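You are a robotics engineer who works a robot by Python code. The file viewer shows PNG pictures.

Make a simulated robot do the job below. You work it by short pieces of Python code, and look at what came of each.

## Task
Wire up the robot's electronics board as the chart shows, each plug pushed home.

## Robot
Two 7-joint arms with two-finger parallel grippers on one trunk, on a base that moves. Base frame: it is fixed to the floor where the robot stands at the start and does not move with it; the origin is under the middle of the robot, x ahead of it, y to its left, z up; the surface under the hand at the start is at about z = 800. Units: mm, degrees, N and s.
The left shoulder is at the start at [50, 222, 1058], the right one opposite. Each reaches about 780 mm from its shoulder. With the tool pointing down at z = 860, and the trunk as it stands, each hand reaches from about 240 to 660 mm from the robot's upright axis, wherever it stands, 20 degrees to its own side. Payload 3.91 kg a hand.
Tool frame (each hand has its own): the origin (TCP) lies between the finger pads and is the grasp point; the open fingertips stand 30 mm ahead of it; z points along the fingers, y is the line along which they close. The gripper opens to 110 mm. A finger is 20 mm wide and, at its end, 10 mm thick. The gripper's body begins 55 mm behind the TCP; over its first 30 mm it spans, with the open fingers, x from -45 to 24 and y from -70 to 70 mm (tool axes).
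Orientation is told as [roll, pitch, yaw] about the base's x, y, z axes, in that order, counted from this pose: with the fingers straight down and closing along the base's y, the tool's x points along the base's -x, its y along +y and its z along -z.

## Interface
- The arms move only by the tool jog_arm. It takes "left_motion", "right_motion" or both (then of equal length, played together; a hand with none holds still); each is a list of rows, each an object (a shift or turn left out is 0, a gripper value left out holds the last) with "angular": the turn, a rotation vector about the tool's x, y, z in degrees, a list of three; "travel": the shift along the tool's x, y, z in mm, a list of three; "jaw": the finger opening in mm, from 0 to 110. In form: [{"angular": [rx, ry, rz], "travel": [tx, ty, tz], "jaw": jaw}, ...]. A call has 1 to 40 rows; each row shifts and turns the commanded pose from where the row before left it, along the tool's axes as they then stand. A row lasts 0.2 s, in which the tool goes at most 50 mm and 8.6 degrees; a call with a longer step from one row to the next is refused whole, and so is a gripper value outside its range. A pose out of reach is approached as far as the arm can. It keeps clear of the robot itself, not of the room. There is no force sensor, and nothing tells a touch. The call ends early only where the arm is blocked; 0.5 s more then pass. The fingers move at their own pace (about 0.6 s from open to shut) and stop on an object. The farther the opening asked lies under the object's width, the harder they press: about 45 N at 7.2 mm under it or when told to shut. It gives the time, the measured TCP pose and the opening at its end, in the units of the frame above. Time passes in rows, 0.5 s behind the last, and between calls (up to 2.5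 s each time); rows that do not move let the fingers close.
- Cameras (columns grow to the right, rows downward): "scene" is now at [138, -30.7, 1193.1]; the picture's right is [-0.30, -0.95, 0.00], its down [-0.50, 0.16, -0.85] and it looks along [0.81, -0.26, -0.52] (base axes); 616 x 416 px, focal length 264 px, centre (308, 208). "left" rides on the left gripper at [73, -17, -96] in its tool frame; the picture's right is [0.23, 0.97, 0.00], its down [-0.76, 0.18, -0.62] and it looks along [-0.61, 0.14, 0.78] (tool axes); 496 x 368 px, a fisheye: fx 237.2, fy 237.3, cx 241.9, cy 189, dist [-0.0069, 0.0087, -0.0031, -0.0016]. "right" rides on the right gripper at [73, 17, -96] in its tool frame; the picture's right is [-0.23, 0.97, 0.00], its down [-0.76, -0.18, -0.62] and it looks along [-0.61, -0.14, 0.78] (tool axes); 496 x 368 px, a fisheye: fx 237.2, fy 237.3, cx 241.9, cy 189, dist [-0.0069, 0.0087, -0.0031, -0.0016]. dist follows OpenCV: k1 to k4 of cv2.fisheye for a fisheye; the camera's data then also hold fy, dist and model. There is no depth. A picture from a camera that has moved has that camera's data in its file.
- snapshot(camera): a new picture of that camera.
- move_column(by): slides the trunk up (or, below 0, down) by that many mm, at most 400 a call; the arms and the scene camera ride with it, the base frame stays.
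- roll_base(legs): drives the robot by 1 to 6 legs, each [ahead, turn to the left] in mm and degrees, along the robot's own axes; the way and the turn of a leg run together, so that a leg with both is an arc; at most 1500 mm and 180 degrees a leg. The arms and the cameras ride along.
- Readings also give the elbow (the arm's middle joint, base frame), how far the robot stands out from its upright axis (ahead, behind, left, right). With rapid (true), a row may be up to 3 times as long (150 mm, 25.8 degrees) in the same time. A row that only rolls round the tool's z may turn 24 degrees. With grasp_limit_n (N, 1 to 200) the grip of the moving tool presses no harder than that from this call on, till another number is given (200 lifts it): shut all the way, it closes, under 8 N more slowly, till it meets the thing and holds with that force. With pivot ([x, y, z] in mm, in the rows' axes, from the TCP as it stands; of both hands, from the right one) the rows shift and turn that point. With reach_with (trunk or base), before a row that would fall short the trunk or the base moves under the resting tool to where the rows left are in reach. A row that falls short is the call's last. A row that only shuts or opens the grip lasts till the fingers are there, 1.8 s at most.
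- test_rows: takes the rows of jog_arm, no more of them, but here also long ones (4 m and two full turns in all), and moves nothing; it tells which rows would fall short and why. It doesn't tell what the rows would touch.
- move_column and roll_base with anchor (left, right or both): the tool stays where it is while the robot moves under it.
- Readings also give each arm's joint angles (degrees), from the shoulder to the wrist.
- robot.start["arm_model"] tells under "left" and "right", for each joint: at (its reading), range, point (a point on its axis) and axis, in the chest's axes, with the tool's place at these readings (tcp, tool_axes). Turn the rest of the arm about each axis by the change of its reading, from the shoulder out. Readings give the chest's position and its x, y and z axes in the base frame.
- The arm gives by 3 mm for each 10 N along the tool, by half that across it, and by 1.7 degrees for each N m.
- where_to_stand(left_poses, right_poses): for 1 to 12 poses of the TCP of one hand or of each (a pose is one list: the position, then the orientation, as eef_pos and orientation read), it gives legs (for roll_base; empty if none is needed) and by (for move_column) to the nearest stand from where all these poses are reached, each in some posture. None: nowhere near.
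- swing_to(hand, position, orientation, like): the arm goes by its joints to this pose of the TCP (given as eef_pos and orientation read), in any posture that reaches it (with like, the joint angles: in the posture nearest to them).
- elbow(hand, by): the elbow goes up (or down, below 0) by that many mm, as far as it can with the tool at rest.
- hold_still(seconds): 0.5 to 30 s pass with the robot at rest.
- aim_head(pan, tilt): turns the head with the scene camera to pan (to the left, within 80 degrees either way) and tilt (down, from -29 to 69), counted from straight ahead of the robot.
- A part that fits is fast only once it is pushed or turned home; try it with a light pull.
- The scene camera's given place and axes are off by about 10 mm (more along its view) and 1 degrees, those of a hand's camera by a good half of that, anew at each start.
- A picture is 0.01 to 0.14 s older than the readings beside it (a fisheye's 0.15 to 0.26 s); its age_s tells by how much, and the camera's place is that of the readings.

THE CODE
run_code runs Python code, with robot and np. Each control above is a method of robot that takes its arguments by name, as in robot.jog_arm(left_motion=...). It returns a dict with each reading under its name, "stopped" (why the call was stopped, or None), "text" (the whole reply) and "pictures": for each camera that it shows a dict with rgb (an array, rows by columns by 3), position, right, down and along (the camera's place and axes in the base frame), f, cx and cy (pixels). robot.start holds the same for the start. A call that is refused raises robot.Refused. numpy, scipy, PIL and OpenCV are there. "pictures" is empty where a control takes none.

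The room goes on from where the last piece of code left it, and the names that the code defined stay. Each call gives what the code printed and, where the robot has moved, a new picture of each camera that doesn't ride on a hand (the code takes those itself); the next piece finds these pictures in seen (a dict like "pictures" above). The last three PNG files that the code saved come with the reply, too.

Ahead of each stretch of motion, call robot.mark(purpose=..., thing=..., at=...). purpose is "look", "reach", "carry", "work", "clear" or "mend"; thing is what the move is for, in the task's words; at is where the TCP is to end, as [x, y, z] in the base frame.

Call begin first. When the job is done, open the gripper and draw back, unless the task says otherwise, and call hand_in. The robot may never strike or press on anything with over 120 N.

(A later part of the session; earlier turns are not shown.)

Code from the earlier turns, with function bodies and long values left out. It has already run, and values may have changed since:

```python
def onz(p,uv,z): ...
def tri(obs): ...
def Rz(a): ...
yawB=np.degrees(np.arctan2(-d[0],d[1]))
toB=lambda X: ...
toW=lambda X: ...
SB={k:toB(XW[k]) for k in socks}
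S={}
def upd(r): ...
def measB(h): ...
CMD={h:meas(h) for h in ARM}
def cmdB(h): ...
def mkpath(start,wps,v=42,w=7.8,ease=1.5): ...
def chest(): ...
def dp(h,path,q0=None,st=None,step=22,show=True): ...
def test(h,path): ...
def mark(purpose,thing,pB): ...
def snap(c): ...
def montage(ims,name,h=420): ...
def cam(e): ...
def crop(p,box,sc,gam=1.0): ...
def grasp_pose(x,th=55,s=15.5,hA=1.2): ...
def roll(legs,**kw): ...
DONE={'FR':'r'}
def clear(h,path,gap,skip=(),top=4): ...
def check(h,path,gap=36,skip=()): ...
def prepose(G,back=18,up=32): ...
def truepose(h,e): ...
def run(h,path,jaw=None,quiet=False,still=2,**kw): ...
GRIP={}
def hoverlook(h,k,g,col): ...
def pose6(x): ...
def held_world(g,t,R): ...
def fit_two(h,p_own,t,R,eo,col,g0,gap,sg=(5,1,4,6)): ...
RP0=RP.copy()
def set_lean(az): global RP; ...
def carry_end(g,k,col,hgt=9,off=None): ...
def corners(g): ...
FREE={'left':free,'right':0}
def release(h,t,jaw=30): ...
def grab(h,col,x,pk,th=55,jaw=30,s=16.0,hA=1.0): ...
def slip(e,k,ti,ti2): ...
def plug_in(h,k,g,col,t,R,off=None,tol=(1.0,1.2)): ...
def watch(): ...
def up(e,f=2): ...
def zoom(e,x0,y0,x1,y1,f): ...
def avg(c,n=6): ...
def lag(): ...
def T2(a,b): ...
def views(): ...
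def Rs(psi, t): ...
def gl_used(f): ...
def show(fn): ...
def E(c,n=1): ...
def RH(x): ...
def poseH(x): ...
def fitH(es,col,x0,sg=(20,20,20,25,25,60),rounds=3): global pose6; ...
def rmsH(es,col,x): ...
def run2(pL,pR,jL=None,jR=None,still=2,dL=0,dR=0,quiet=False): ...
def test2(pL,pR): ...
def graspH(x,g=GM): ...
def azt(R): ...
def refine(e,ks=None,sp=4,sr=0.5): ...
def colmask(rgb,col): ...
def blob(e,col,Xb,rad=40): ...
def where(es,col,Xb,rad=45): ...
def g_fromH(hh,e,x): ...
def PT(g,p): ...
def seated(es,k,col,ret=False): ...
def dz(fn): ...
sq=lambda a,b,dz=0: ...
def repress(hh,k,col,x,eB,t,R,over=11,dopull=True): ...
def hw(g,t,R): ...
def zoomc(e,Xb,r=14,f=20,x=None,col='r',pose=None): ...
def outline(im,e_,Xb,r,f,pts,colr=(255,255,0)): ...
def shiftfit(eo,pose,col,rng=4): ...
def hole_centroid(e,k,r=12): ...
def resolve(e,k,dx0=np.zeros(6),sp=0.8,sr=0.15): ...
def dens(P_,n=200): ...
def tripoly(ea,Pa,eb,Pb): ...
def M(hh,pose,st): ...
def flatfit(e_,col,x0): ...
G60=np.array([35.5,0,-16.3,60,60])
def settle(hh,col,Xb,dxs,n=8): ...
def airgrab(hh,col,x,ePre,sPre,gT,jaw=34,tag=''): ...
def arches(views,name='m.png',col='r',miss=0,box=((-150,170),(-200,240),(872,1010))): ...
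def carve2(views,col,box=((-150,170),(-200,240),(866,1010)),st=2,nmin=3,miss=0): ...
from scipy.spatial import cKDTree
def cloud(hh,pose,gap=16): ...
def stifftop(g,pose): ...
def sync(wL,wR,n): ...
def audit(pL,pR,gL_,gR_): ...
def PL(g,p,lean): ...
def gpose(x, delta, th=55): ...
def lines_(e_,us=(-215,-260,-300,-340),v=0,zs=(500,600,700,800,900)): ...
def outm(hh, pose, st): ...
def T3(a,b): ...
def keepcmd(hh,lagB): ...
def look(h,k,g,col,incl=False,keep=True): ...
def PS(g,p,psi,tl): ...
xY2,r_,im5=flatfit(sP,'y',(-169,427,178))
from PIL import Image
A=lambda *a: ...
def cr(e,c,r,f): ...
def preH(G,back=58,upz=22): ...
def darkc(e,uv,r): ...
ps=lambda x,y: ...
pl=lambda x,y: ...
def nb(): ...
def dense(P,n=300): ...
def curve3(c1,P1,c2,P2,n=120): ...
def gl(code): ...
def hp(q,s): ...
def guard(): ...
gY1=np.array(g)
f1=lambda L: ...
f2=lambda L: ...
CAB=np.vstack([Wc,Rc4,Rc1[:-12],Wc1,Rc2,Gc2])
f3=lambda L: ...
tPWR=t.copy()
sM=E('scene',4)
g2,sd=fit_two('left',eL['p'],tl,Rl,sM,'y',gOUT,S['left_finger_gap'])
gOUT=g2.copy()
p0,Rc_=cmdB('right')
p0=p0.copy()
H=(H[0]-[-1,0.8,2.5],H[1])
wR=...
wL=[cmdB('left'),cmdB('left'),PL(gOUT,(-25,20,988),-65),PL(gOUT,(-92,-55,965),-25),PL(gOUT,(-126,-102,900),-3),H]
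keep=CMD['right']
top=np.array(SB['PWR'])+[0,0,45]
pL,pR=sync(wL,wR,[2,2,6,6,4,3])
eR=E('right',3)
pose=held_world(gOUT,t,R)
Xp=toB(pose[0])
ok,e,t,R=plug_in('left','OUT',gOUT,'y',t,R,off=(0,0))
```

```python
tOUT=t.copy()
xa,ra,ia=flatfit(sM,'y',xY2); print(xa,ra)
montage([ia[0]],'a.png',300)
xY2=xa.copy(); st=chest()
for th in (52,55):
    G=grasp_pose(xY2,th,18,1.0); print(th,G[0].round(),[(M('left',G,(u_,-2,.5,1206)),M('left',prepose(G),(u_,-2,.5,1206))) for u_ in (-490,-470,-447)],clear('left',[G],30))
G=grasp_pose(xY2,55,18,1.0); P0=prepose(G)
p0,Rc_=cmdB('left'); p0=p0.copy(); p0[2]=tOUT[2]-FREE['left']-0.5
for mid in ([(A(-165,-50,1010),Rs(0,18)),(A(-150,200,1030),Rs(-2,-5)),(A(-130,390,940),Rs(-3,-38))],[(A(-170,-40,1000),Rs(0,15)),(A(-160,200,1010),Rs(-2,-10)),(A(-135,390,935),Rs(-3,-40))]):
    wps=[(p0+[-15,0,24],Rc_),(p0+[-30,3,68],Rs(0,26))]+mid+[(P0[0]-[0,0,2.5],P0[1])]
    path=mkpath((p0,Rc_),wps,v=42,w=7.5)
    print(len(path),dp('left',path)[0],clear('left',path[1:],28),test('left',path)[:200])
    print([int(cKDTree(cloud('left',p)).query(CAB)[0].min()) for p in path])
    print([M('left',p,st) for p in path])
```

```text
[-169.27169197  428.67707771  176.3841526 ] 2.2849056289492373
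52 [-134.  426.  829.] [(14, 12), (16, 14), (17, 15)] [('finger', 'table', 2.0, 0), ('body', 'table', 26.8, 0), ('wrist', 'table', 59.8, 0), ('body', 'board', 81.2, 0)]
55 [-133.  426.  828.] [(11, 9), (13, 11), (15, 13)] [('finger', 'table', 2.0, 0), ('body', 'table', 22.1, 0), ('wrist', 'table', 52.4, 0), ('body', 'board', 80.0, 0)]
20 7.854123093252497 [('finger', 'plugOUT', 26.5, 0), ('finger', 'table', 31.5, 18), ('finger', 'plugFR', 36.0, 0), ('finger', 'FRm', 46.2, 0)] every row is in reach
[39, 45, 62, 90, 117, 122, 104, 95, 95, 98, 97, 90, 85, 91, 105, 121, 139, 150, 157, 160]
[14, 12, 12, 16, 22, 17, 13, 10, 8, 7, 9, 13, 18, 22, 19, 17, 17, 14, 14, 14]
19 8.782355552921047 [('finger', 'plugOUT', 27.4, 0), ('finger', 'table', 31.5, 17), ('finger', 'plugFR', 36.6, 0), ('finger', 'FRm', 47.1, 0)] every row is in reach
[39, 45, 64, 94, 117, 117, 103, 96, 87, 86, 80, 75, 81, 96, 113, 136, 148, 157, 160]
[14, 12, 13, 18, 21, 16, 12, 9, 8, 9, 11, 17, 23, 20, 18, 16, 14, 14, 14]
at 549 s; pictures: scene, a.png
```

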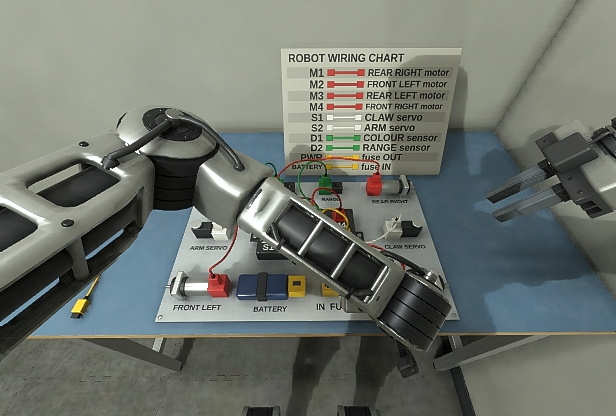

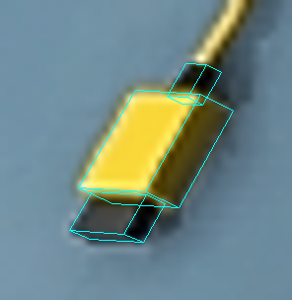

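```python
guard()
mark('clear','yellow cable plug in fuse OUT',p0+[-30,3,68])
release('left',tOUT,28)
path=mkpath(cmdB('left'),wps,v=42,w=7.5)
mark('reach','second yellow cable plug (for BATTERY)',P0[0])
run('left',path,30)
pk=snap('left')
xf,rms,ims=flatfit(dict(cam='left',p=pk),'y',xY2); print(xf,rms)
montage([crop(pk,(170,90,320,240),3),ims[0]],'a.png',450)
sN=E('scene',3); refine(sN,['IN','BAT'])
print([ (k_,seated([sN],k_,'y')) for k_ in ('PWR','OUT')])
```

```text
left at [-129.9  428.1  860.3] err [-2.8  2.1  2.9] [-0.1 -0.1 -0.1] gap 29.7 q [68, 52, -104, 62, 99, -111, 6] zc 1206.5
[-169.52336958  429.37978841  177.5548857 ] 1.4789464604205373
refine ['IN', 'BAT'] [ 0.01 -0.09 -0.08  0.01 -0.01 -0.05] rms px 0.01
[('PWR', np.float64(1.6244262203159163)), ('OUT', np.float64(-1.192010645666648))]
at 555 s; pictures: scene, a.png
```

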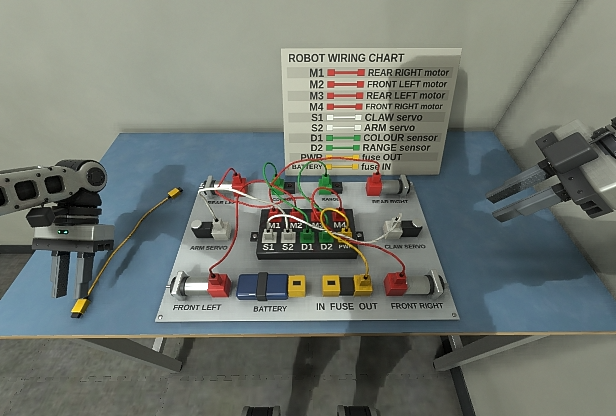

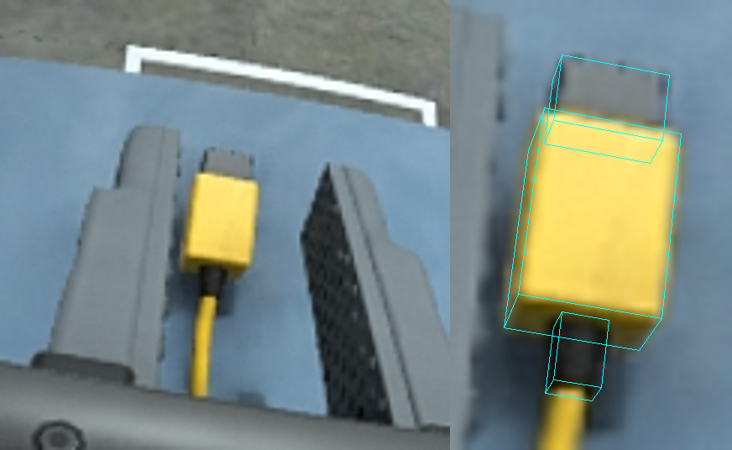

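```python
dz(seated)
eR=E('right',4); refine(eR,['IN','BAT'])
sN=E('scene',5); refine(sN,['IN','BAT'])
rows=[]
for k_ in ('PWR','OUT'):
    pose=(toW(np.array(SB[k_])),Rz(yawB)@RP0); Xp=np.array(SB[k_])+[0,0,10]
    rows.append(np.hstack([zoomc(sN,Xp,16,11,pose=pose,col='y'),zoomc(sN,Xp,16,11),zoomc(eR,Xp,16,11,pose=pose,col='y'),zoomc(eR,Xp,16,11)]))
Image.fromarray(np.vstack(rows)).save('m.png')
```

```text
seated: np .array SB k [] float call2 store_deref(sk) DIM col [] store_deref(dm) (0,) dm sk build_tuple2 <code object bxs at 0x5646092e2640, file "code154", line 4> make_function set_function_attribute(closure) set_function_attribute(defaults) store_deref(bxs) 0.5 =>z; range 3 call1 get_iter for_iter(to L6) =>it; es get_iter e_ swap2 build_list0 swap2 get_iter for_iter(to L3) =>e_; View e_ 'cam' [] cam e_ call1 bxs cam e_ call1 z call2 call3 cam e_ call1 build_tuple2 list_append2 jump_backward(to L2) end_for ; =>Vs; =>e_; z np .arange -2 2.01 0.25 call3 + =>zs; zs get_iter dz swap2 build_list0 swap2 get_iter for_iter(to L5) store_deref(dz) sum bxs dz build_tuple2 <code object <genexpr> at 0x7fc12e2b4db0, file "code154", line 16> make_function set_function_attribute(closure) Vs get_iter call0 call1 list_append2 jump_backward(to L4) end_for ; =>c; =>dz; int np .clip np .argmin c call1 1 len zs call1 2 - call3 call1 =>i, c; i 1 - i 2 + binary_slice unpack_sequence3 =>a, b; =>c2; zs, i [] 0.25 np .clip 0.5 a, c2 - * max a 2 b * - c2 + 1e-09 call2 / -1 1 call3 * + =>z; jump_backward(to L1) end_for ; z RET; swap2 ; swap2 =>e_; reraise0 swap2 ; swap2 =>dz; reraise0

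refine ['IN', 'BAT'] [-1.58  0.51  1.55  0.11  0.06 -0.2 ] rms px 0.08
refine ['IN', 'BAT'] [ 0.01 -0.09 -0.08  0.01 -0.01 -0.05] rms px 0.01
at 555 s; pictures: m.png
```

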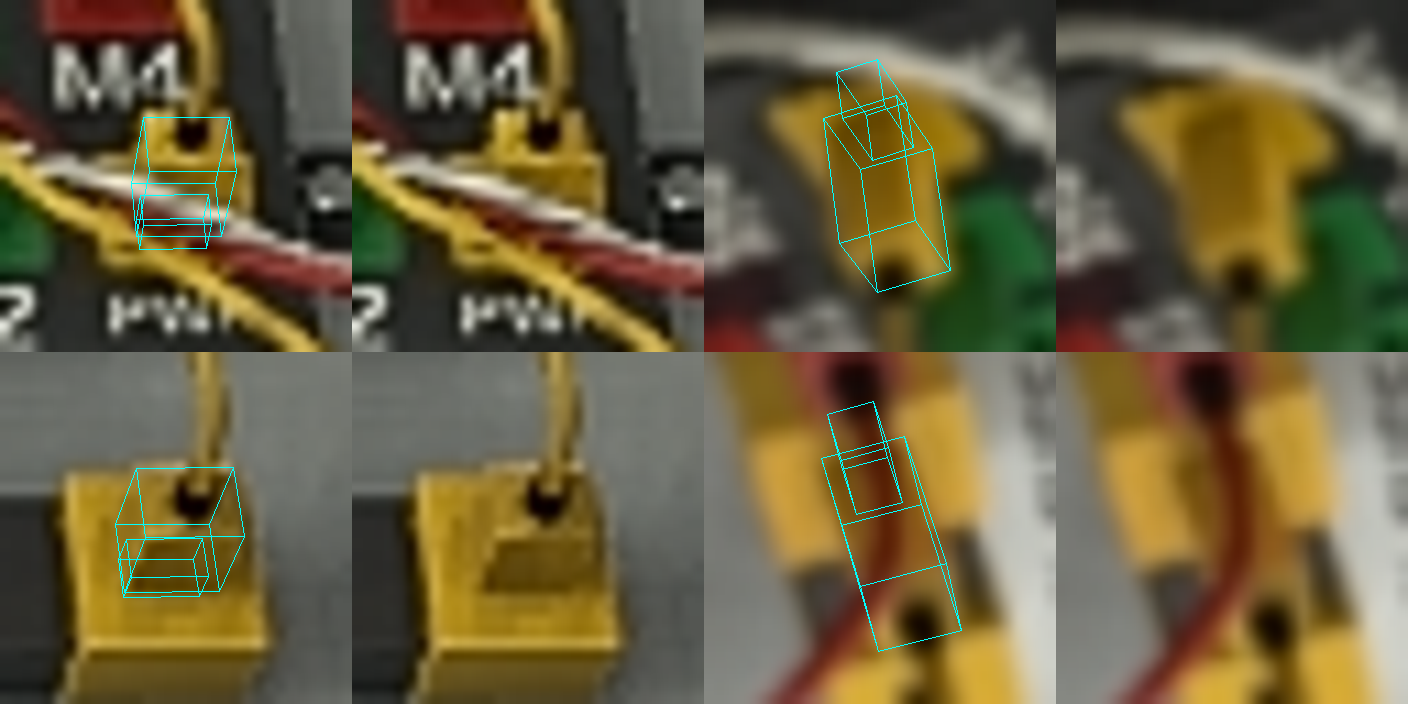

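```python
G=grasp_pose(xf,55,18,1.0)
mark('reach','second yellow cable plug (for BATTERY)',G[0])
g=grab('left','y',xf,pk,55,30,18.0,1.0)
print(g)
```

```text
every row is in reach [('finger', 'table', 2.0, 0), ('body', 'table', 22.1, 0), ('wrist', 'table', 52.4, 0)]
left at [-133.9  428.   828.4] err [-3.1  0.4  1.7] [-0.2 -0.3  0.2] gap 29.7 q [64, 49, -103, 56, 99, -108, 4] zc 1206.5
before [ 37.58   1.23 -21.59  54.91  54.91] yaw err -0.1
gap 15.7 None
held [ 37.56   0.18 -22.09  54.91  54.91]
[ 37.56129698   0.18002623 -22.0949106   54.91428013  54.91428013]
at 557 s; pictures: scene, a.png
```

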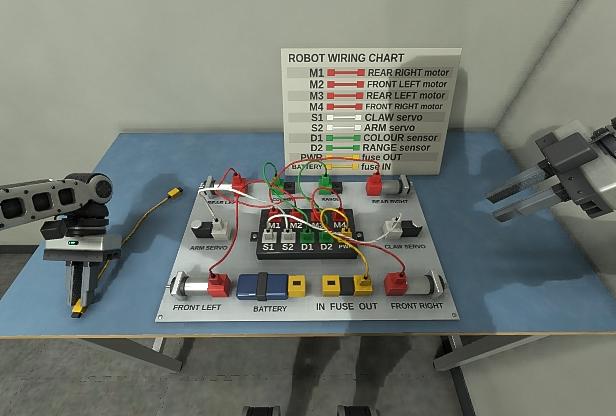

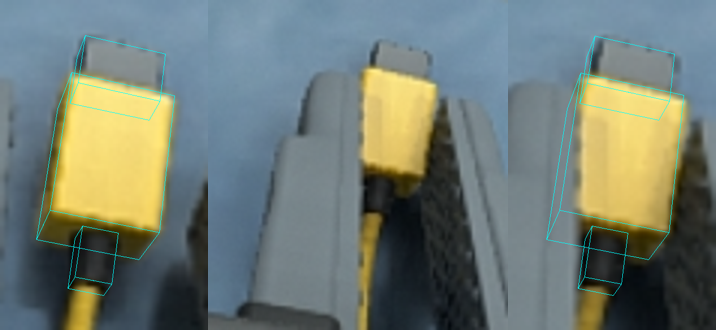

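```python
gBAT=np.array(g); guard()
for ps2,t2,ps3,t3 in ((-14,-18,-42,15),(-10,-24,-35,10),(-20,-12,-50,20)):
    wps=[(A(-130,428,872),Rs(-3,-51)),(A(-105,425,1005),Rs(ps2,t2)),(A(-65,405,1145),Rs(ps3,t3)),(A(-25,320,1275),Rs(-72,27)),(A(15,115,1295),Rs(-100,35))]
    path=mkpath(cmdB('left'),wps,v=30,w=6.5)
    print(len(path),round(dp('left',path)[0],1))
```

```text
28 12.5
28 12.5
29 8.4
at 557 s; pictures: none, as the robot has not moved
```

```python
wps=[(A(-130,428,872),Rs(-3,-51)),(A(-105,425,1005),Rs(-14,-18)),(A(-65,405,1145),Rs(-42,15)),(A(-25,320,1275),Rs(-72,27)),(A(15,115,1295),Rs(-100,35))]
path=mkpath(cmdB('left'),wps,v=30,w=6.5)
if check('left',path,16):
    mark('carry','second yellow cable (BATTERY to fuse IN)',path[-1][0])
    run('left',path)
    upd(robot.hold_still(seconds=2.5))
    Image.fromarray(snap('right')['rgb']).save('r.png')
```

```text
28 rows; margin 13 | every row is in reach | [('finger', 'table', 12.3, 0), ('body', 'table', 33.9, 0), ('wrist', 'table', 65.2, 0), ('body', 'board', 85.8, 0)]
left at [  14.3  116.1 1295.9] err [-0.7  1.1  0.9] [-0.2  0.1  0.3] gap 15.6 q [106, 34, -66, 73, 124, -102, -44] zc 1206.2
at 565 s; pictures: scene, r.png
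```

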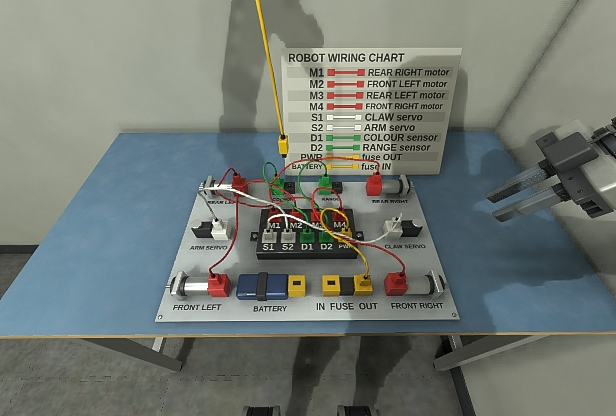

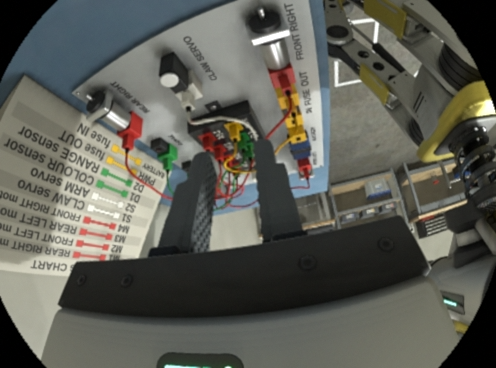

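```python
s1=E('scene',4); refine(s1,['IN','BAT'])
Xo=np.array(toB(onz(cam(s1),(283.3,146),1054))).ravel(); print(Xo)
res=[]
for yaw in [50,70,90,110,130]:
    x0=np.array([Xo[0],Xo[1],1042.5,0,0,yaw])
    x,sd,_=fitH([s1],'y',x0,sg=(20,20,1.5,4,4,60))
    res.append((x,rmsH([s1],'y',x))); print(x.round(1),np.round(res[-1][1],2))
Image.fromarray(np.hstack([zoomc(s1,Xo,18,7,x,'y') for x,_ in res]+[zoomc(s1,Xo,18,7)])).save('m.png')
Image.fromarray(snap('left')['rgb']).save('l.png')
```

```text
refine ['IN', 'BAT'] [-0.02 -0.15 -0.22  0.01 -0.01 -0.04] rms px 0.01
[   2.9392219    36.42705039 1054.        ]
[  -8.5   36.6 1054.2    0.1   -1.7   86.8] [2.95]
[  -8.4   36.7 1054.1    0.1   -1.7   86.9] [2.95]
[  -4.4   37.1 1050.6   -0.1   -0.3   86.6] [2.9]
[   0.3   38.7 1046.5    3.1    2.   103.3] [3.71]
[  30.4   39.5 1018.    -6.    21.4  133.7] [3.97]
at 566 s; pictures: m.png, l.png
```

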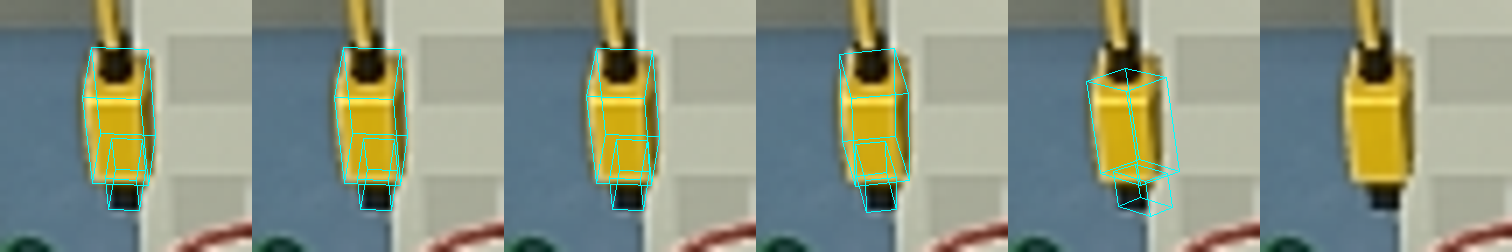

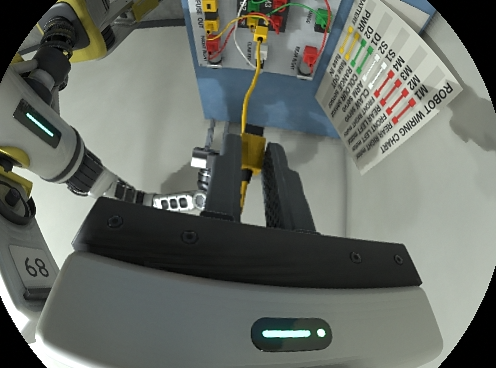

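```python
l1=E('left',3)
Xo=toB(tri([(cam(s1),(283.3,146)),(cam(l1),(260,32))])); print(Xo)
x,sd,_=fitH([s1,l1],'y',np.array([Xo[0],Xo[1],Xo[2]-10,0,0,87.])); print(x.round(1),rmsH([s1,l1],'y',x))
xH=x.copy(); xH[3:5]*=0.6
G=graspH(xH,G60); Pp=preH(G); print(G[0].round(1),azt(G[1]),Pp[0].round(1),M('right',Pp,chest()),M('right',G,chest()))
path=mkpath(cmdB('right'),[(A(-35,-150,1090),Pp[1]),(Pp[0]-[1,0,-1.8],Pp[1])],v=38)
ok=check('right',path,38)
dl=min(cKDTree(cloud('right',p)).query(cloud('left',cmdB('left')))[0].min() for p in path); dc=min(cKDTree(cloud('right',p)).query(CAB)[0].min() for p in path); print(dl,dc)
if ok and dl>60 and abs(x[2]-1045)<15 and abs(x[5]-87)<12:
    mark('reach','free plug of the second yellow cable (for fuse IN)',path[-1][0])
    run('right',path,38)
    Xs=settle('right','y',xH[:3]+[0,0,11],s1['dx'])
    sP=E('scene',2); sP['dx']=s1['dx']; eP=E('right',2)
    x0=xH.copy(); x0[:3]=Xs-[0,0,11]
    x,sd,_=fitH([sP,eP],'y',x0); print(x.round(1),sd.round(1),rmsH([sP,eP],'y',x))
    X=x[:3]+[0,0,10]
    Image.fromarray(np.hstack([zoomc(sP,X,25,8,x,'y'),zoomc(eP,X,50,4,x,'y')])).save('m.png')
```

```text
[   1.48605358   36.90949458 1054.4486167 ]
[   1.1   37.5 1046.1   -0.6    3.    84.5] [3.1249116891046036, 2.7845241385376784]
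[   0.7   21.5 1081.7] (np.float64(88.0), np.float64(30.0)) [  -1.7  -36.5 1103.7] 43 48
10 rows; margin 27 | every row is in reach | [('finger', 'FRb', 153.8, 0), ('finger', 'FRm', 160.9, 0), ('finger', 'plugFR', 162.4, 1), ('finger', 'CLAWm', 165.2, 0)]
145.70548929543082 134.3567873269765
right at [  -0.4  -35.6 1104.5] err [ 2.3  0.9 -1. ] [ 0.  -0.  -0.1] gap 37.6 q [117, 33, -113, 100, 127, -53, -30] zc 1206.2
[   1.9   44.5 1053.4]
[   1.5   44.5 1053.6]
[   1.6   44.5 1053.7]
[   1.1   42.9 1044.1   -0.9    0.6   86.8] [0.  0.  0.  0.1 0.1 0.3] [3.3245689790140327, 1.298209412601787]
at 569 s; pictures: scene, m.png
```

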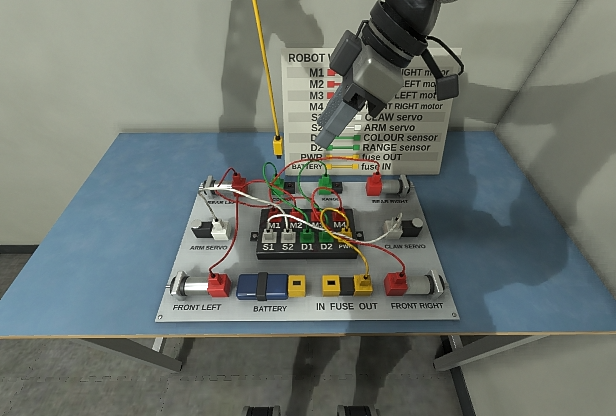

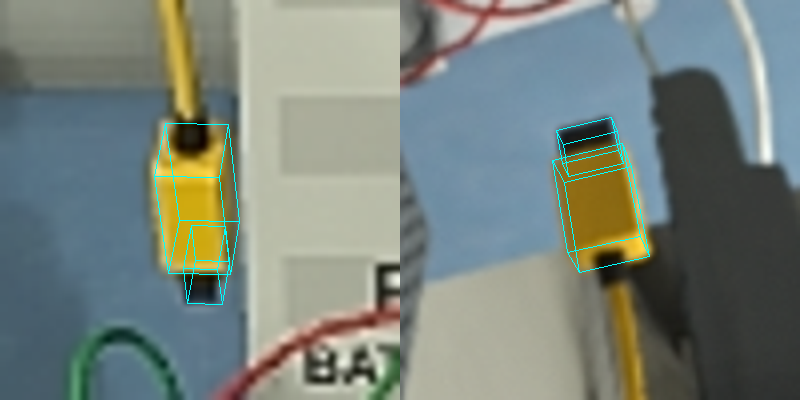

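```python
xH=x.copy(); xH[1]+=0.9; xH[2]-=0.5
gN,e5,x2=airgrab('right','y',xH,eP,sP,G60,tag='free plug of the second yellow cable (for fuse IN)')
```

```text
6 rows; margin 44 | every row is in reach | [('finger', 'plugM2', 182.2, 5), ('finger', 'plugS2', 182.6, 5), ('finger', 'plugD1', 184.6, 5), ('finger', 'plugM1', 184.8, 5)]
right at [   1.8   28.7 1080.5] err [ 1.9  0.2 -0.6] [ 0.1 -0.  -0.1] gap 33.7 q [113, 21, -113, 95, 125, -49, -27] zc 1206.6
x [   1.4   42.9 1044.1   -0.2    0.3   87.4] [3.3958961311244495, 1.4236313315180487, 1.5655552799133126]
g [ 36.23   0.16 -15.36  60.76  60.76] [-0.5 -0.   0.1] | own stereo [ 35.14   0.61 -12.21  62.35  62.35]
gap 15.5 None
held [ 36.39   0.42 -15.36  60.76  60.76]
at 572 s; pictures: scene, m.png
```

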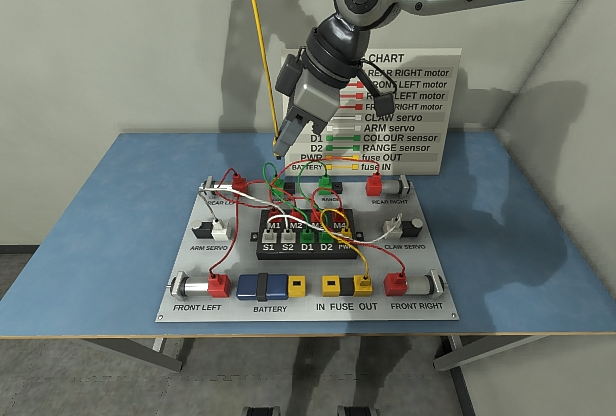

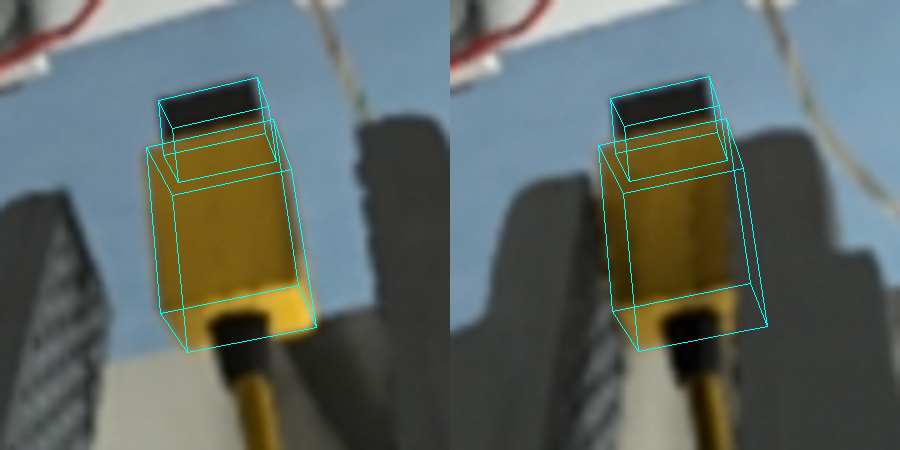

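```python
gIN=gN.copy()
sM=E('scene',4); refine(sM,['IN','BAT']); eR2=E('right',3)
tr,Rr=truepose('right',eR2)
g2,sd=fit_two('right',eR2['p'],tr,Rr,sM,'y',gIN,S['right_finger_gap']); print(g2.round(2),sd.round(2))
pose=held_world(g2,tr,Rr); Xp=toB(pose[0])
Image.fromarray(np.hstack([zoomc(sM,Xp+[0,0,10],22,10,pose=pose,col='y'),zoomc(sM,Xp+[0,0,10],22,10)])).save('a.png')
Image.fromarray(np.hstack([cr(sM,(345,245),50,7),cr(eR,(262,140),50,7)])).save('m.png')
```

```text
refine ['IN', 'BAT'] [-0.01 -0.1  -0.15  0.01 -0.   -0.  ] rms px 0.0
[ 36.6    0.08 -16.21  60.64  60.76] [0.09 0.09 0.09 0.23]
at 572 s; pictures: a.png, m.png
```

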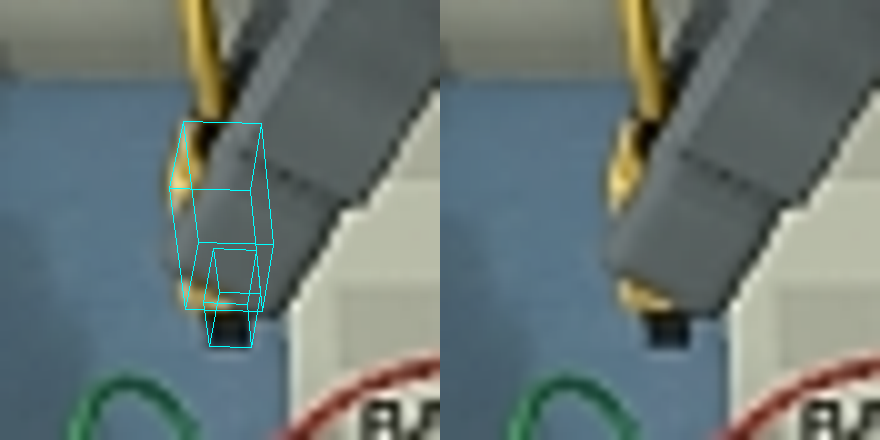

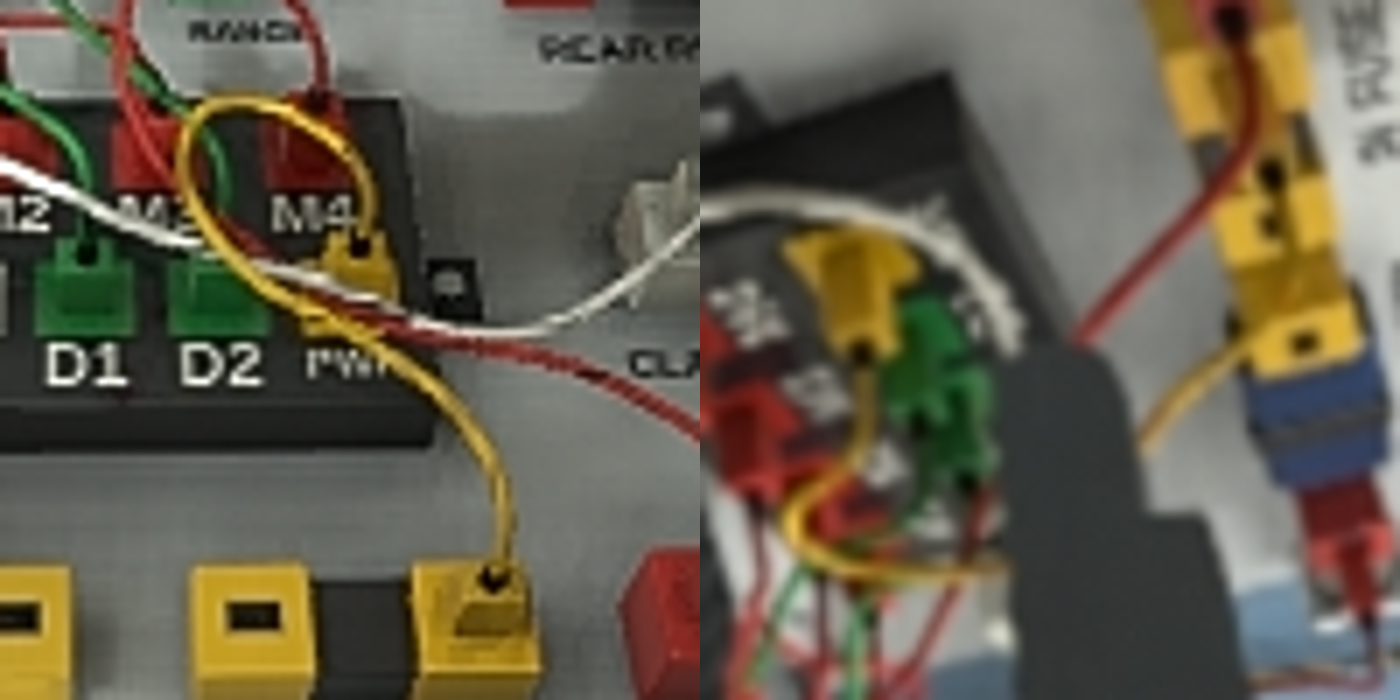

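```python
gIN=g2.copy(); gIN[4]=gIN[3]; GRIP['right']=dict(g=gIN,col='y')
f1=lambda L:[(295+x/7,195+y/7) for x,y in L]; f2=lambda L:[(212+(x-700)/7,90+y/7) for x,y in L]
Yc1,err=curve3(cam(sM),f1([(360,243),(367,190),(335,135),(260,100),(205,112),(183,160),(210,235),(290,298),(390,352),(470,425),(505,500),(495,580)]),cam(eR),f2([(862,352),(860,440),(820,485),(790,520),(820,560),(900,576),(1000,570),(1080,520),(1145,440),(1230,360),(1290,280),(1272,175)]))
print(np.c_[Yc1,err][::12].round(0))
CAB=np.vstack([CAB,Yc1])
lag={hh:measB(hh)[0]-cmdB(hh)[0] for hh in ('left','right')}
mark('carry','second yellow cable (BATTERY to fuse IN)',cmdB('right')[0]-[48,0,0])
roll([(-48,0)])
for hh in lag: keepcmd(hh,lag[hh])
H=PL(gIN,np.array(SB['IN'])+[0,0,22],0); H=(H[0]-[1,-0.5,-1.6],H[1])
wR=[PL(gIN,(-88,8,1022),62),PL(gIN,(-128,-33,968),24),PL(gIN,(-131,-45,902),2),H]
wL=[PL(gBAT,(-75,108,1185),-96),PL(gBAT,(-125,100,1070),-90),PL(gBAT,(-142,88,990),-86),PL(gBAT,(-142,82,965),-85)]
pL,pR=sync(wL,wR,[5,6,4,3])
audit(pL,pR,gBAT,gIN); print(test2(pL,pR))
print(dp('left',pL)[0],dp('right',pR)[0],clear('left',pL,16),clear('right',pR,16))
for hh,P_ in (('left',pL),('right',pR)): print([int(cKDTree(cloud(hh,p)).query(CAB)[0].min()) for p in P_])
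fin=PL(gIN,SB['IN'],0); print(np.linalg.norm(stifftop(gBAT,pL[-1])-stifftop(gIN,fin)),clear('right',[fin],26))
```

```text
[[ -25.  -81.  867.    1.]
 [ -21.  -79.  890.    1.]
 [   1.  -64.  892.    0.]
 [  -1.  -37.  897.    0.]
 [ -21.  -27.  901.    0.]
 [ -46.  -32.  905.    0.]
 [ -65.  -47.  905.    0.]
 [ -78.  -66.  905.    1.]
 [ -92.  -84.  904.    1.]
 [-109.  -98.  902.    1.]
 [-125. -103.  891.    0.]
 [-129. -105.  869.    1.]]
roll None [-494.3   -2.1   -0.  1207.9]
hands apart [106, 111, 114, 114, 111, 106, 100, 93, 86, 81, 76, 71, 69, 67, 66, 63, 59, 56]
cable span [213, 208, 203, 197, 192, 187, 182, 177, 173, 170, 168, 164, 161, 160, 160, 160, 161, 164]
left max step 25.1 1.0
right max step 18.0 6.3
every row is in reach
16.227743085687564 9.684457953292906 [('finger', 'plugFL', 115.5, 17), ('finger', 'FLm', 139.1, 17), ('finger', 'plugS1', 139.8, 17), ('finger', 'bat', 140.3, 17)] [('finger', 'fuse', 29.7, 17), ('finger', 'plugOUT', 34.4, 17), ('finger', 'BAT', 43.2, 17), ('finger', 'board', 61.7, 17)]
[251, 237, 222, 206, 189, 173, 155, 137, 121, 108, 97, 86, 80, 77, 70, 61, 55, 53]
[86, 88, 90, 93, 96, 100, 105, 107, 99, 92, 84, 71, 59, 46, 39, 36, 39, 38]
180.3085990938877 [('finger', 'fuse', 6.1, 0), ('finger', 'plugOUT', 25.2, 0), ('finger', 'BAT', 27.5, 0), ('finger', 'board', 38.1, 0)]
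at 573 s; pictures: scene
```

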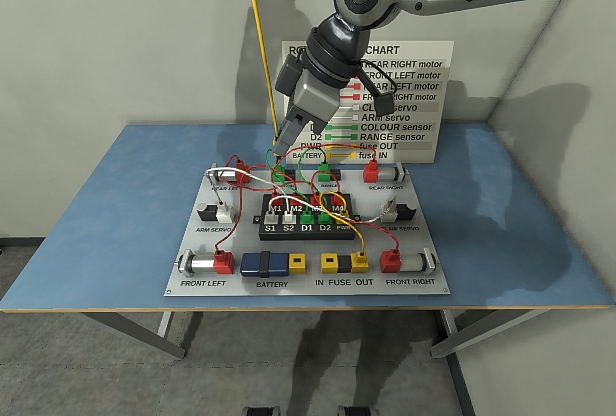

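```python
wL=[PL(gBAT,(-75,108,1185),-96),PL(gBAT,(-125,104,1070),-92),PL(gBAT,(-142,96,990),-90),PL(gBAT,(-142,92,965),-90)]
pL,pR=sync(wL,wR,[5,6,4,3])
tx=test2(pL,pR); print(tx)
if tx.startswith('every'):
    mark('carry','second yellow cable plug to fuse IN',H[0])
    run2(pL,pR)
    set_lean(0)
    e,t,R,ti=hoverlook('right','IN',gIN,'y')
    eL=E('left',3); refine(eL,['IN','BAT'])
    pose=held_world(gIN,t,R); Xp=toB(pose[0])
    Image.fromarray(np.hstack([zoomc(eL,Xp,25,10,pose=pose,col='y'),zoomc(eL,Xp,25,10)])).save('m.png')
    Image.fromarray(eL['p']['rgb']).save('l.png')
```

```text
every row is in reach
left at [-143.   114.9 1002.7] err [-0.8  0.8  0.1] [-0.3  0.1 -0.2] gap 15.6 q [74, 61, -82, 125, 98, -58, -32]
right at [-142.1  -44.5  896.6] err [ 2.9 -0.1 -1.2] [-0.1  0.1  0.2] gap 15.5 q [99, 9, -131, 124, 46, -69, 131]
 tip [ 2.35  0.9  13.19] rot [-0.   0.2  0.2] n 2 trk -1 lag [ 3.5  0.4 -1.6]
  seen ['IN', 'BAT']
refine ['IN', 'BAT'] [-0.11 -0.18  1.59  0.11  0.01  0.02] rms px 0.03
at 578 s; pictures: scene, a.png, m.png, l.png
```

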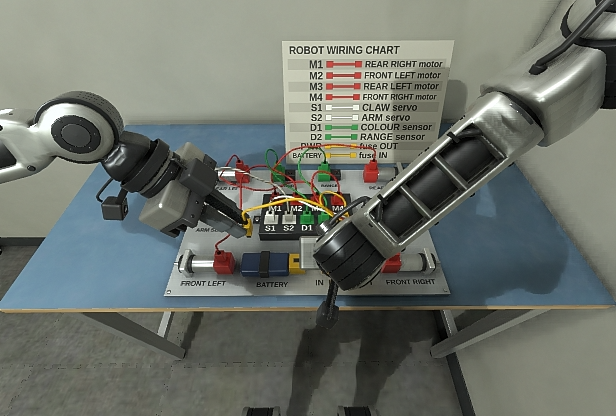

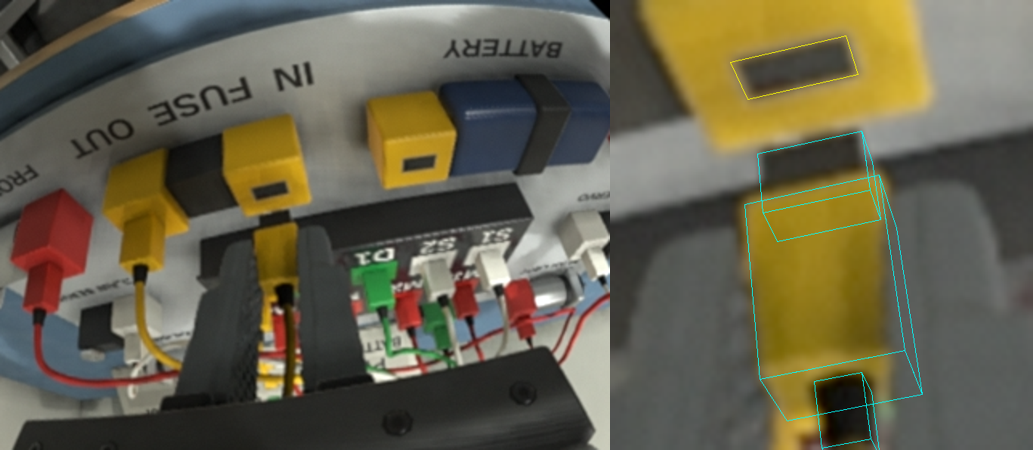

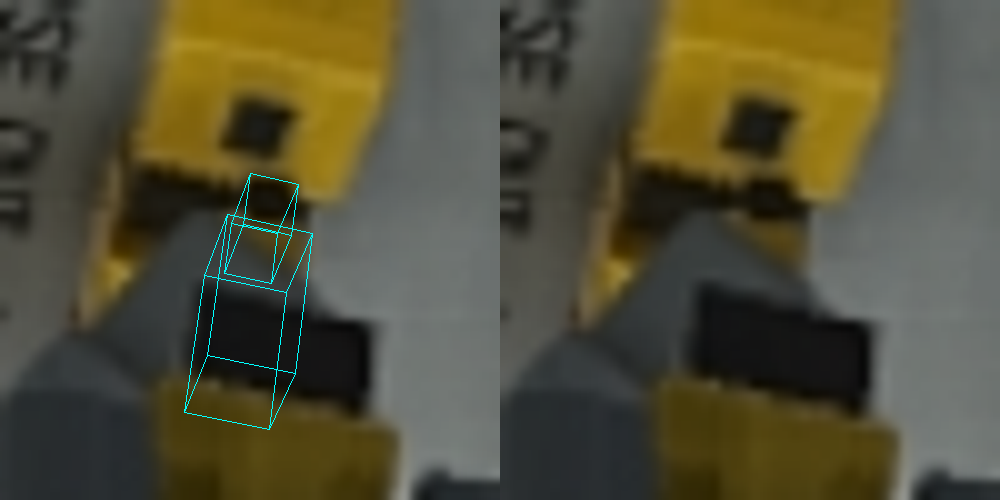

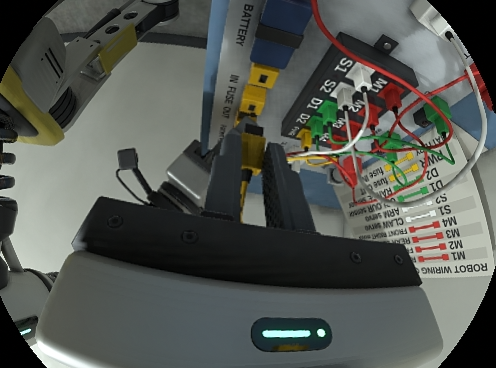

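```python
ok,e,t,R=plug_in('right','IN',gIN,'y',t,R,off=(0.1,0.1))
```

```text
tip [ 0.6  -0.39  2.26] rot [ 0.   0.1 -0.2] n 1 trk 0.87 lag [ 4.1 -0.1 -1.6]
 tip [ 0.19  0.02 -2.65] rot [ 0.1 -0.5 -0.2] n 1 trk 0.82 lag [ 3.6 -0.1  0.1]
 tip [ 0.42  0.35 -8.88] rot [ 0.1 -1.2 -0.3] n 1 trk 0.77 lag [3.3 0.3 6.2]
 tip [ 0.35  0.32 -8.82] rot [ 0.2 -0.1 -0.1] n 1 trk 0.78 lag [ 4.   0.1 -3.5]
 slip 0.01
OK
at 582 s; pictures: scene, a.png
```

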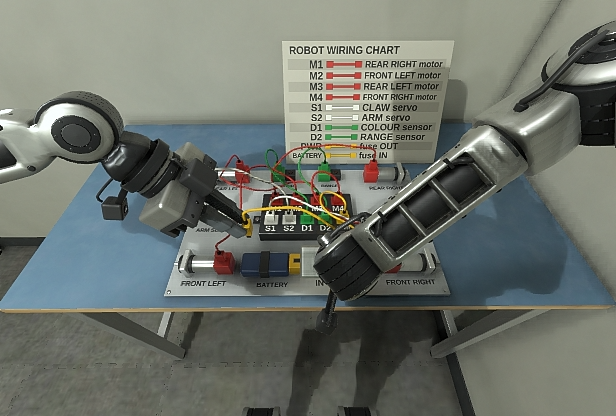

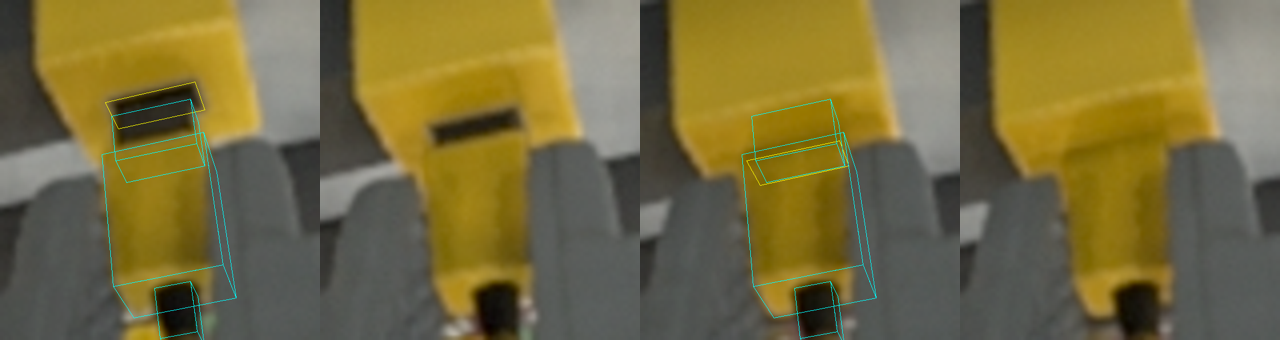

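```python
tIN=t.copy(); RIN=R.copy()
VR=E('right',5); VR['dx']=e.get('dx',0); VL=E('left',5); refine(VL,['BAT']); VS=E('scene',4); refine(VS,['BAT'])
VL['dx']=eL['dx']
tl,Rl=truepose('left',VL)
g2,sd=fit_two('left',VL['p'],tl,Rl,VS,'y',gBAT,S['left_finger_gap']); print(gBAT.round(2),g2.round(2),sd.round(2))
pose=held_world(g2,tl,Rl); Xp=toB(pose[0])
Image.fromarray(np.hstack([zoomc(VS,Xp+[0,0,10],22,10,pose=pose,col='y'),zoomc(VS,Xp+[0,0,10],22,10),zoomc(VL,Xp+[0,0,10],44,5,pose=pose,col='y')])).save('a.png')
def tile(e_,ks,r=20,f=8):
    top_=[];bot=[]
    for k_ in ks:
        pose=(toW(np.array(SB[k_])),Rz(yawB)@RP0); Xp=np.array(SB[k_])+[0,0,8]
        top_.append(zoomc(e_,Xp,r,f,pose=pose,col=DONE[k_])); bot.append(zoomc(e_,Xp,r,f))
    return np.vstack([np.hstack(top_),np.hstack(bot)])
Image.fromarray(tile(VL,['PWR','D2','D1','S2','S1'],18,7)).save('m.png')
Image.fromarray(tile(VR,['FR','OUT','D1','S2','S1'],25,5)).save('n.png')
```

```text
refine ['BAT'] [-0.05  0.02  0.02 -0.   -0.   -0.  ] rms px 0.0
refine ['BAT'] [ 0.08 -0.09  0.02  0.01  0.01 -0.  ] rms px 0.0
[ 37.56   0.18 -22.09  54.91  54.91] [ 37.48   0.25 -22.38  55.72  54.91] [0.09 0.07 0.09 0.25]
at 582 s; pictures: a.png, m.png, n.png
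```

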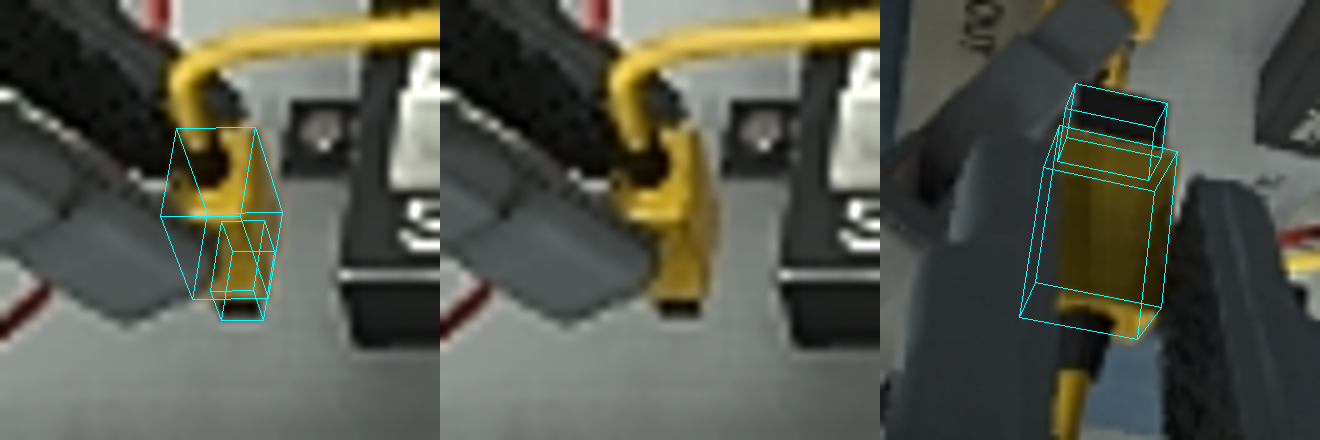

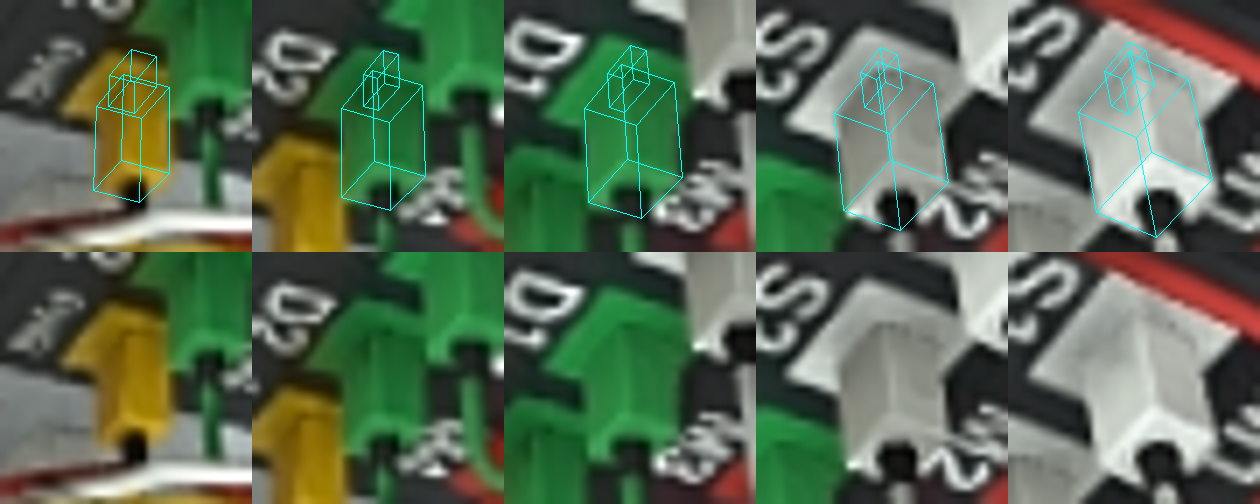

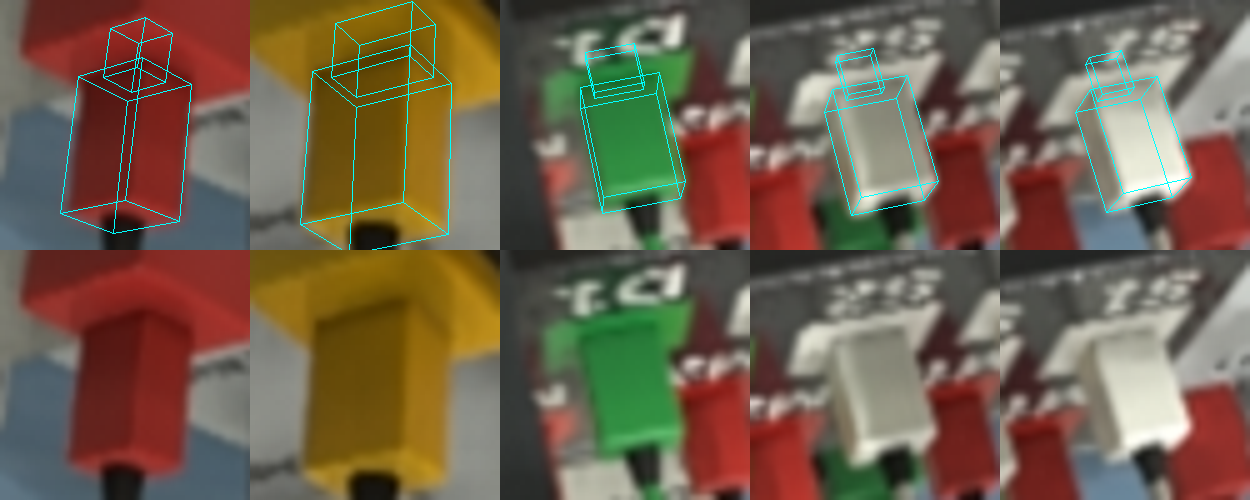

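```python
guard()
gBAT=0.5*(gBAT+g2); gBAT[4]=gBAT[3]; GRIP['left']=dict(g=gBAT,col='y')
p0,Rc_=cmdB('right'); p0=p0.copy(); p0[2]=tIN[2]-FREE['right']-0.5
H=PL(gBAT,np.array(SB['BAT'])+[0,0,22],0); H=(H[0]-[-1.2,0.6,1.5],H[1])
wR=[(p0+[-14,0,26],Rc_),(p0+[-24,-14,75],Rs(5,25)),(A(-150,-160,1005),Rs(42,25)),(A(-150,-245,1030),Rs(76,30)),(A(-150,-248,1030),Rs(78,30))]
wL=[cmdB('left'),cmdB('left'),PL(gBAT,(-137,62,938),-55),PL(gBAT,(-130,24,892),-10),H]
keep=CMD['right']; CMD['right']=(toW(p0),keep[1])
pL,pR=sync(wL,wR,[2,2,6,6,3])
audit(pL,pR,gBAT,gIN)
print(dp('left',pL)[0],dp('right',pR)[0],clear('left',pL,16),clear('right',pR,28))
for hh,P_ in (('left',pL),('right',pR)): print([int(cKDTree(cloud(hh,p)).query(CAB)[0].min()) for p in P_])
CMD['right']=keep
tx=test2(pL,pR); print(tx); print(clear('left',[PL(gBAT,SB['BAT'],0)],28))
```

```text
hands apart [67, 69, 73, 89, 98, 110, 118, 126, 135, 143, 152, 163, 173, 181, 182, 182, 178, 176, 174]
cable span [179, 170, 161, 159, 160, 166, 176, 188, 201, 212, 223, 236, 248, 259, 268, 274, 277, 282, 287]
left max step 13.7 7.5
right max step 28.8 6.2
5.462262622959088 2.570656790080818 [('finger', 'BAT', 28.2, 18), ('finger', 'bat', 33.2, 18), ('finger', 'plugIN', 38.1, 18), ('finger', 'fuse', 41.4, 18)] [('finger', 'plugIN', 6.0, 0), ('finger', 'fuse', 18.2, 0), ('finger', 'plugOUT', 27.8, 0), ('finger', 'BAT', 31.5, 0)]
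[49, 49, 49, 49, 54, 58, 61, 63, 65, 66, 67, 68, 71, 75, 80, 84, 80, 79, 80]
[40, 42, 43, 50, 51, 53, 60, 68, 70, 75, 83, 93, 105, 115, 122, 125, 126, 126, 126]
every row is in reach
[('finger', 'BAT', 7.7, 0), ('finger', 'bat', 12.7, 0), ('finger', 'fuse', 26.1, 0), ('finger', 'plugIN', 30.8, 0)]
at 582 s; pictures: scene
```

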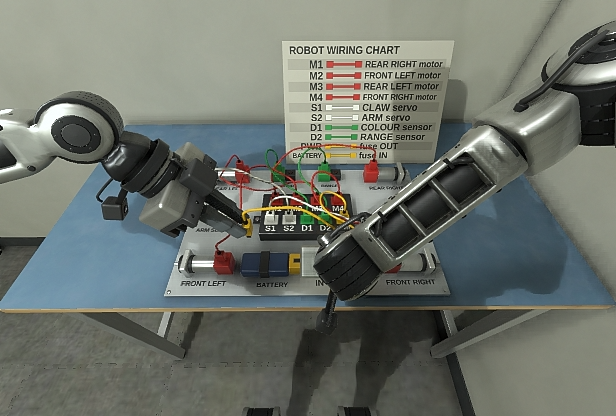

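```python
wR=[(p0+[-14,0,26],Rc_),(p0+[-20,-14,72],Rs(5,22)),(A(-135,-150,1000),Rs(42,20)),(A(-135,-240,1030),Rs(76,28)),(A(-135,-245,1030),Rs(78,30))]
keep=CMD['right']; CMD['right']=(toW(p0),keep[1])
pL,pR=sync(wL,wR,[2,2,7,7,3])
mL,mR=dp('left',pL)[0],dp('right',pR)[0]; print(mL,mR,[int(cKDTree(cloud('right',p)).query(CAB)[0].min()) for p in pR])
CMD['right']=keep
tx=test2(pL,pR); print(tx)
if tx.startswith('every') and min(mL,mR)>4:
    mark('clear','second yellow cable plug in fuse IN',p0+[-20,-14,72])
    release('right',tIN,28)
    pL,pR=sync(wL,wR,[2,2,7,7,3])
    mark('carry','second yellow cable plug to BATTERY',H[0])
    run2(pL,pR)
    set_lean(0)
    e,t,R,ti=hoverlook('left','BAT',gBAT,'y')
    eR=E('right',3); refine(eR,['BAT'])
    pose=held_world(gBAT,t,R); Xp=toB(pose[0])
    Image.fromarray(np.hstack([zoomc(eR,Xp,22,11,pose=pose,col='y'),zoomc(eR,Xp,22,11)])).save('m.png')
    Image.fromarray(eR['p']['rgb']).save('r.png')
```

```text
5.420499504059535 7.984089378146564 [40, 42, 42, 46, 46, 46, 49, 55, 61, 64, 68, 74, 82, 92, 102, 111, 118, 121, 122, 123, 123]
every row is in reach
left at [-150.4   19.4  896.3] err [-1.6  0.1  0.7] [-0.2  0.1 -0.3] gap 15.6 q [50, 20, -90, 123, 16, -102, 93]
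right at [-133.1 -245.4 1028.6] err [ 1.9 -0.4 -1.4] [0.  0.2 0.1] gap 28.0 q [113, 81, -118, 123, 110, -60, -43]
 tip [-0.49 -1.23 12.4 ] rot [-0.1  0.  -0.2] n 0 trk -1 lag [-1.7 -0.5  0.7]
  seen []
refine ['BAT'] [-0.44  0.59  0.21 -0.07 -0.06  0.  ] rms px 0.0
at 588 s; pictures: scene, a.png, m.png, r.png
```

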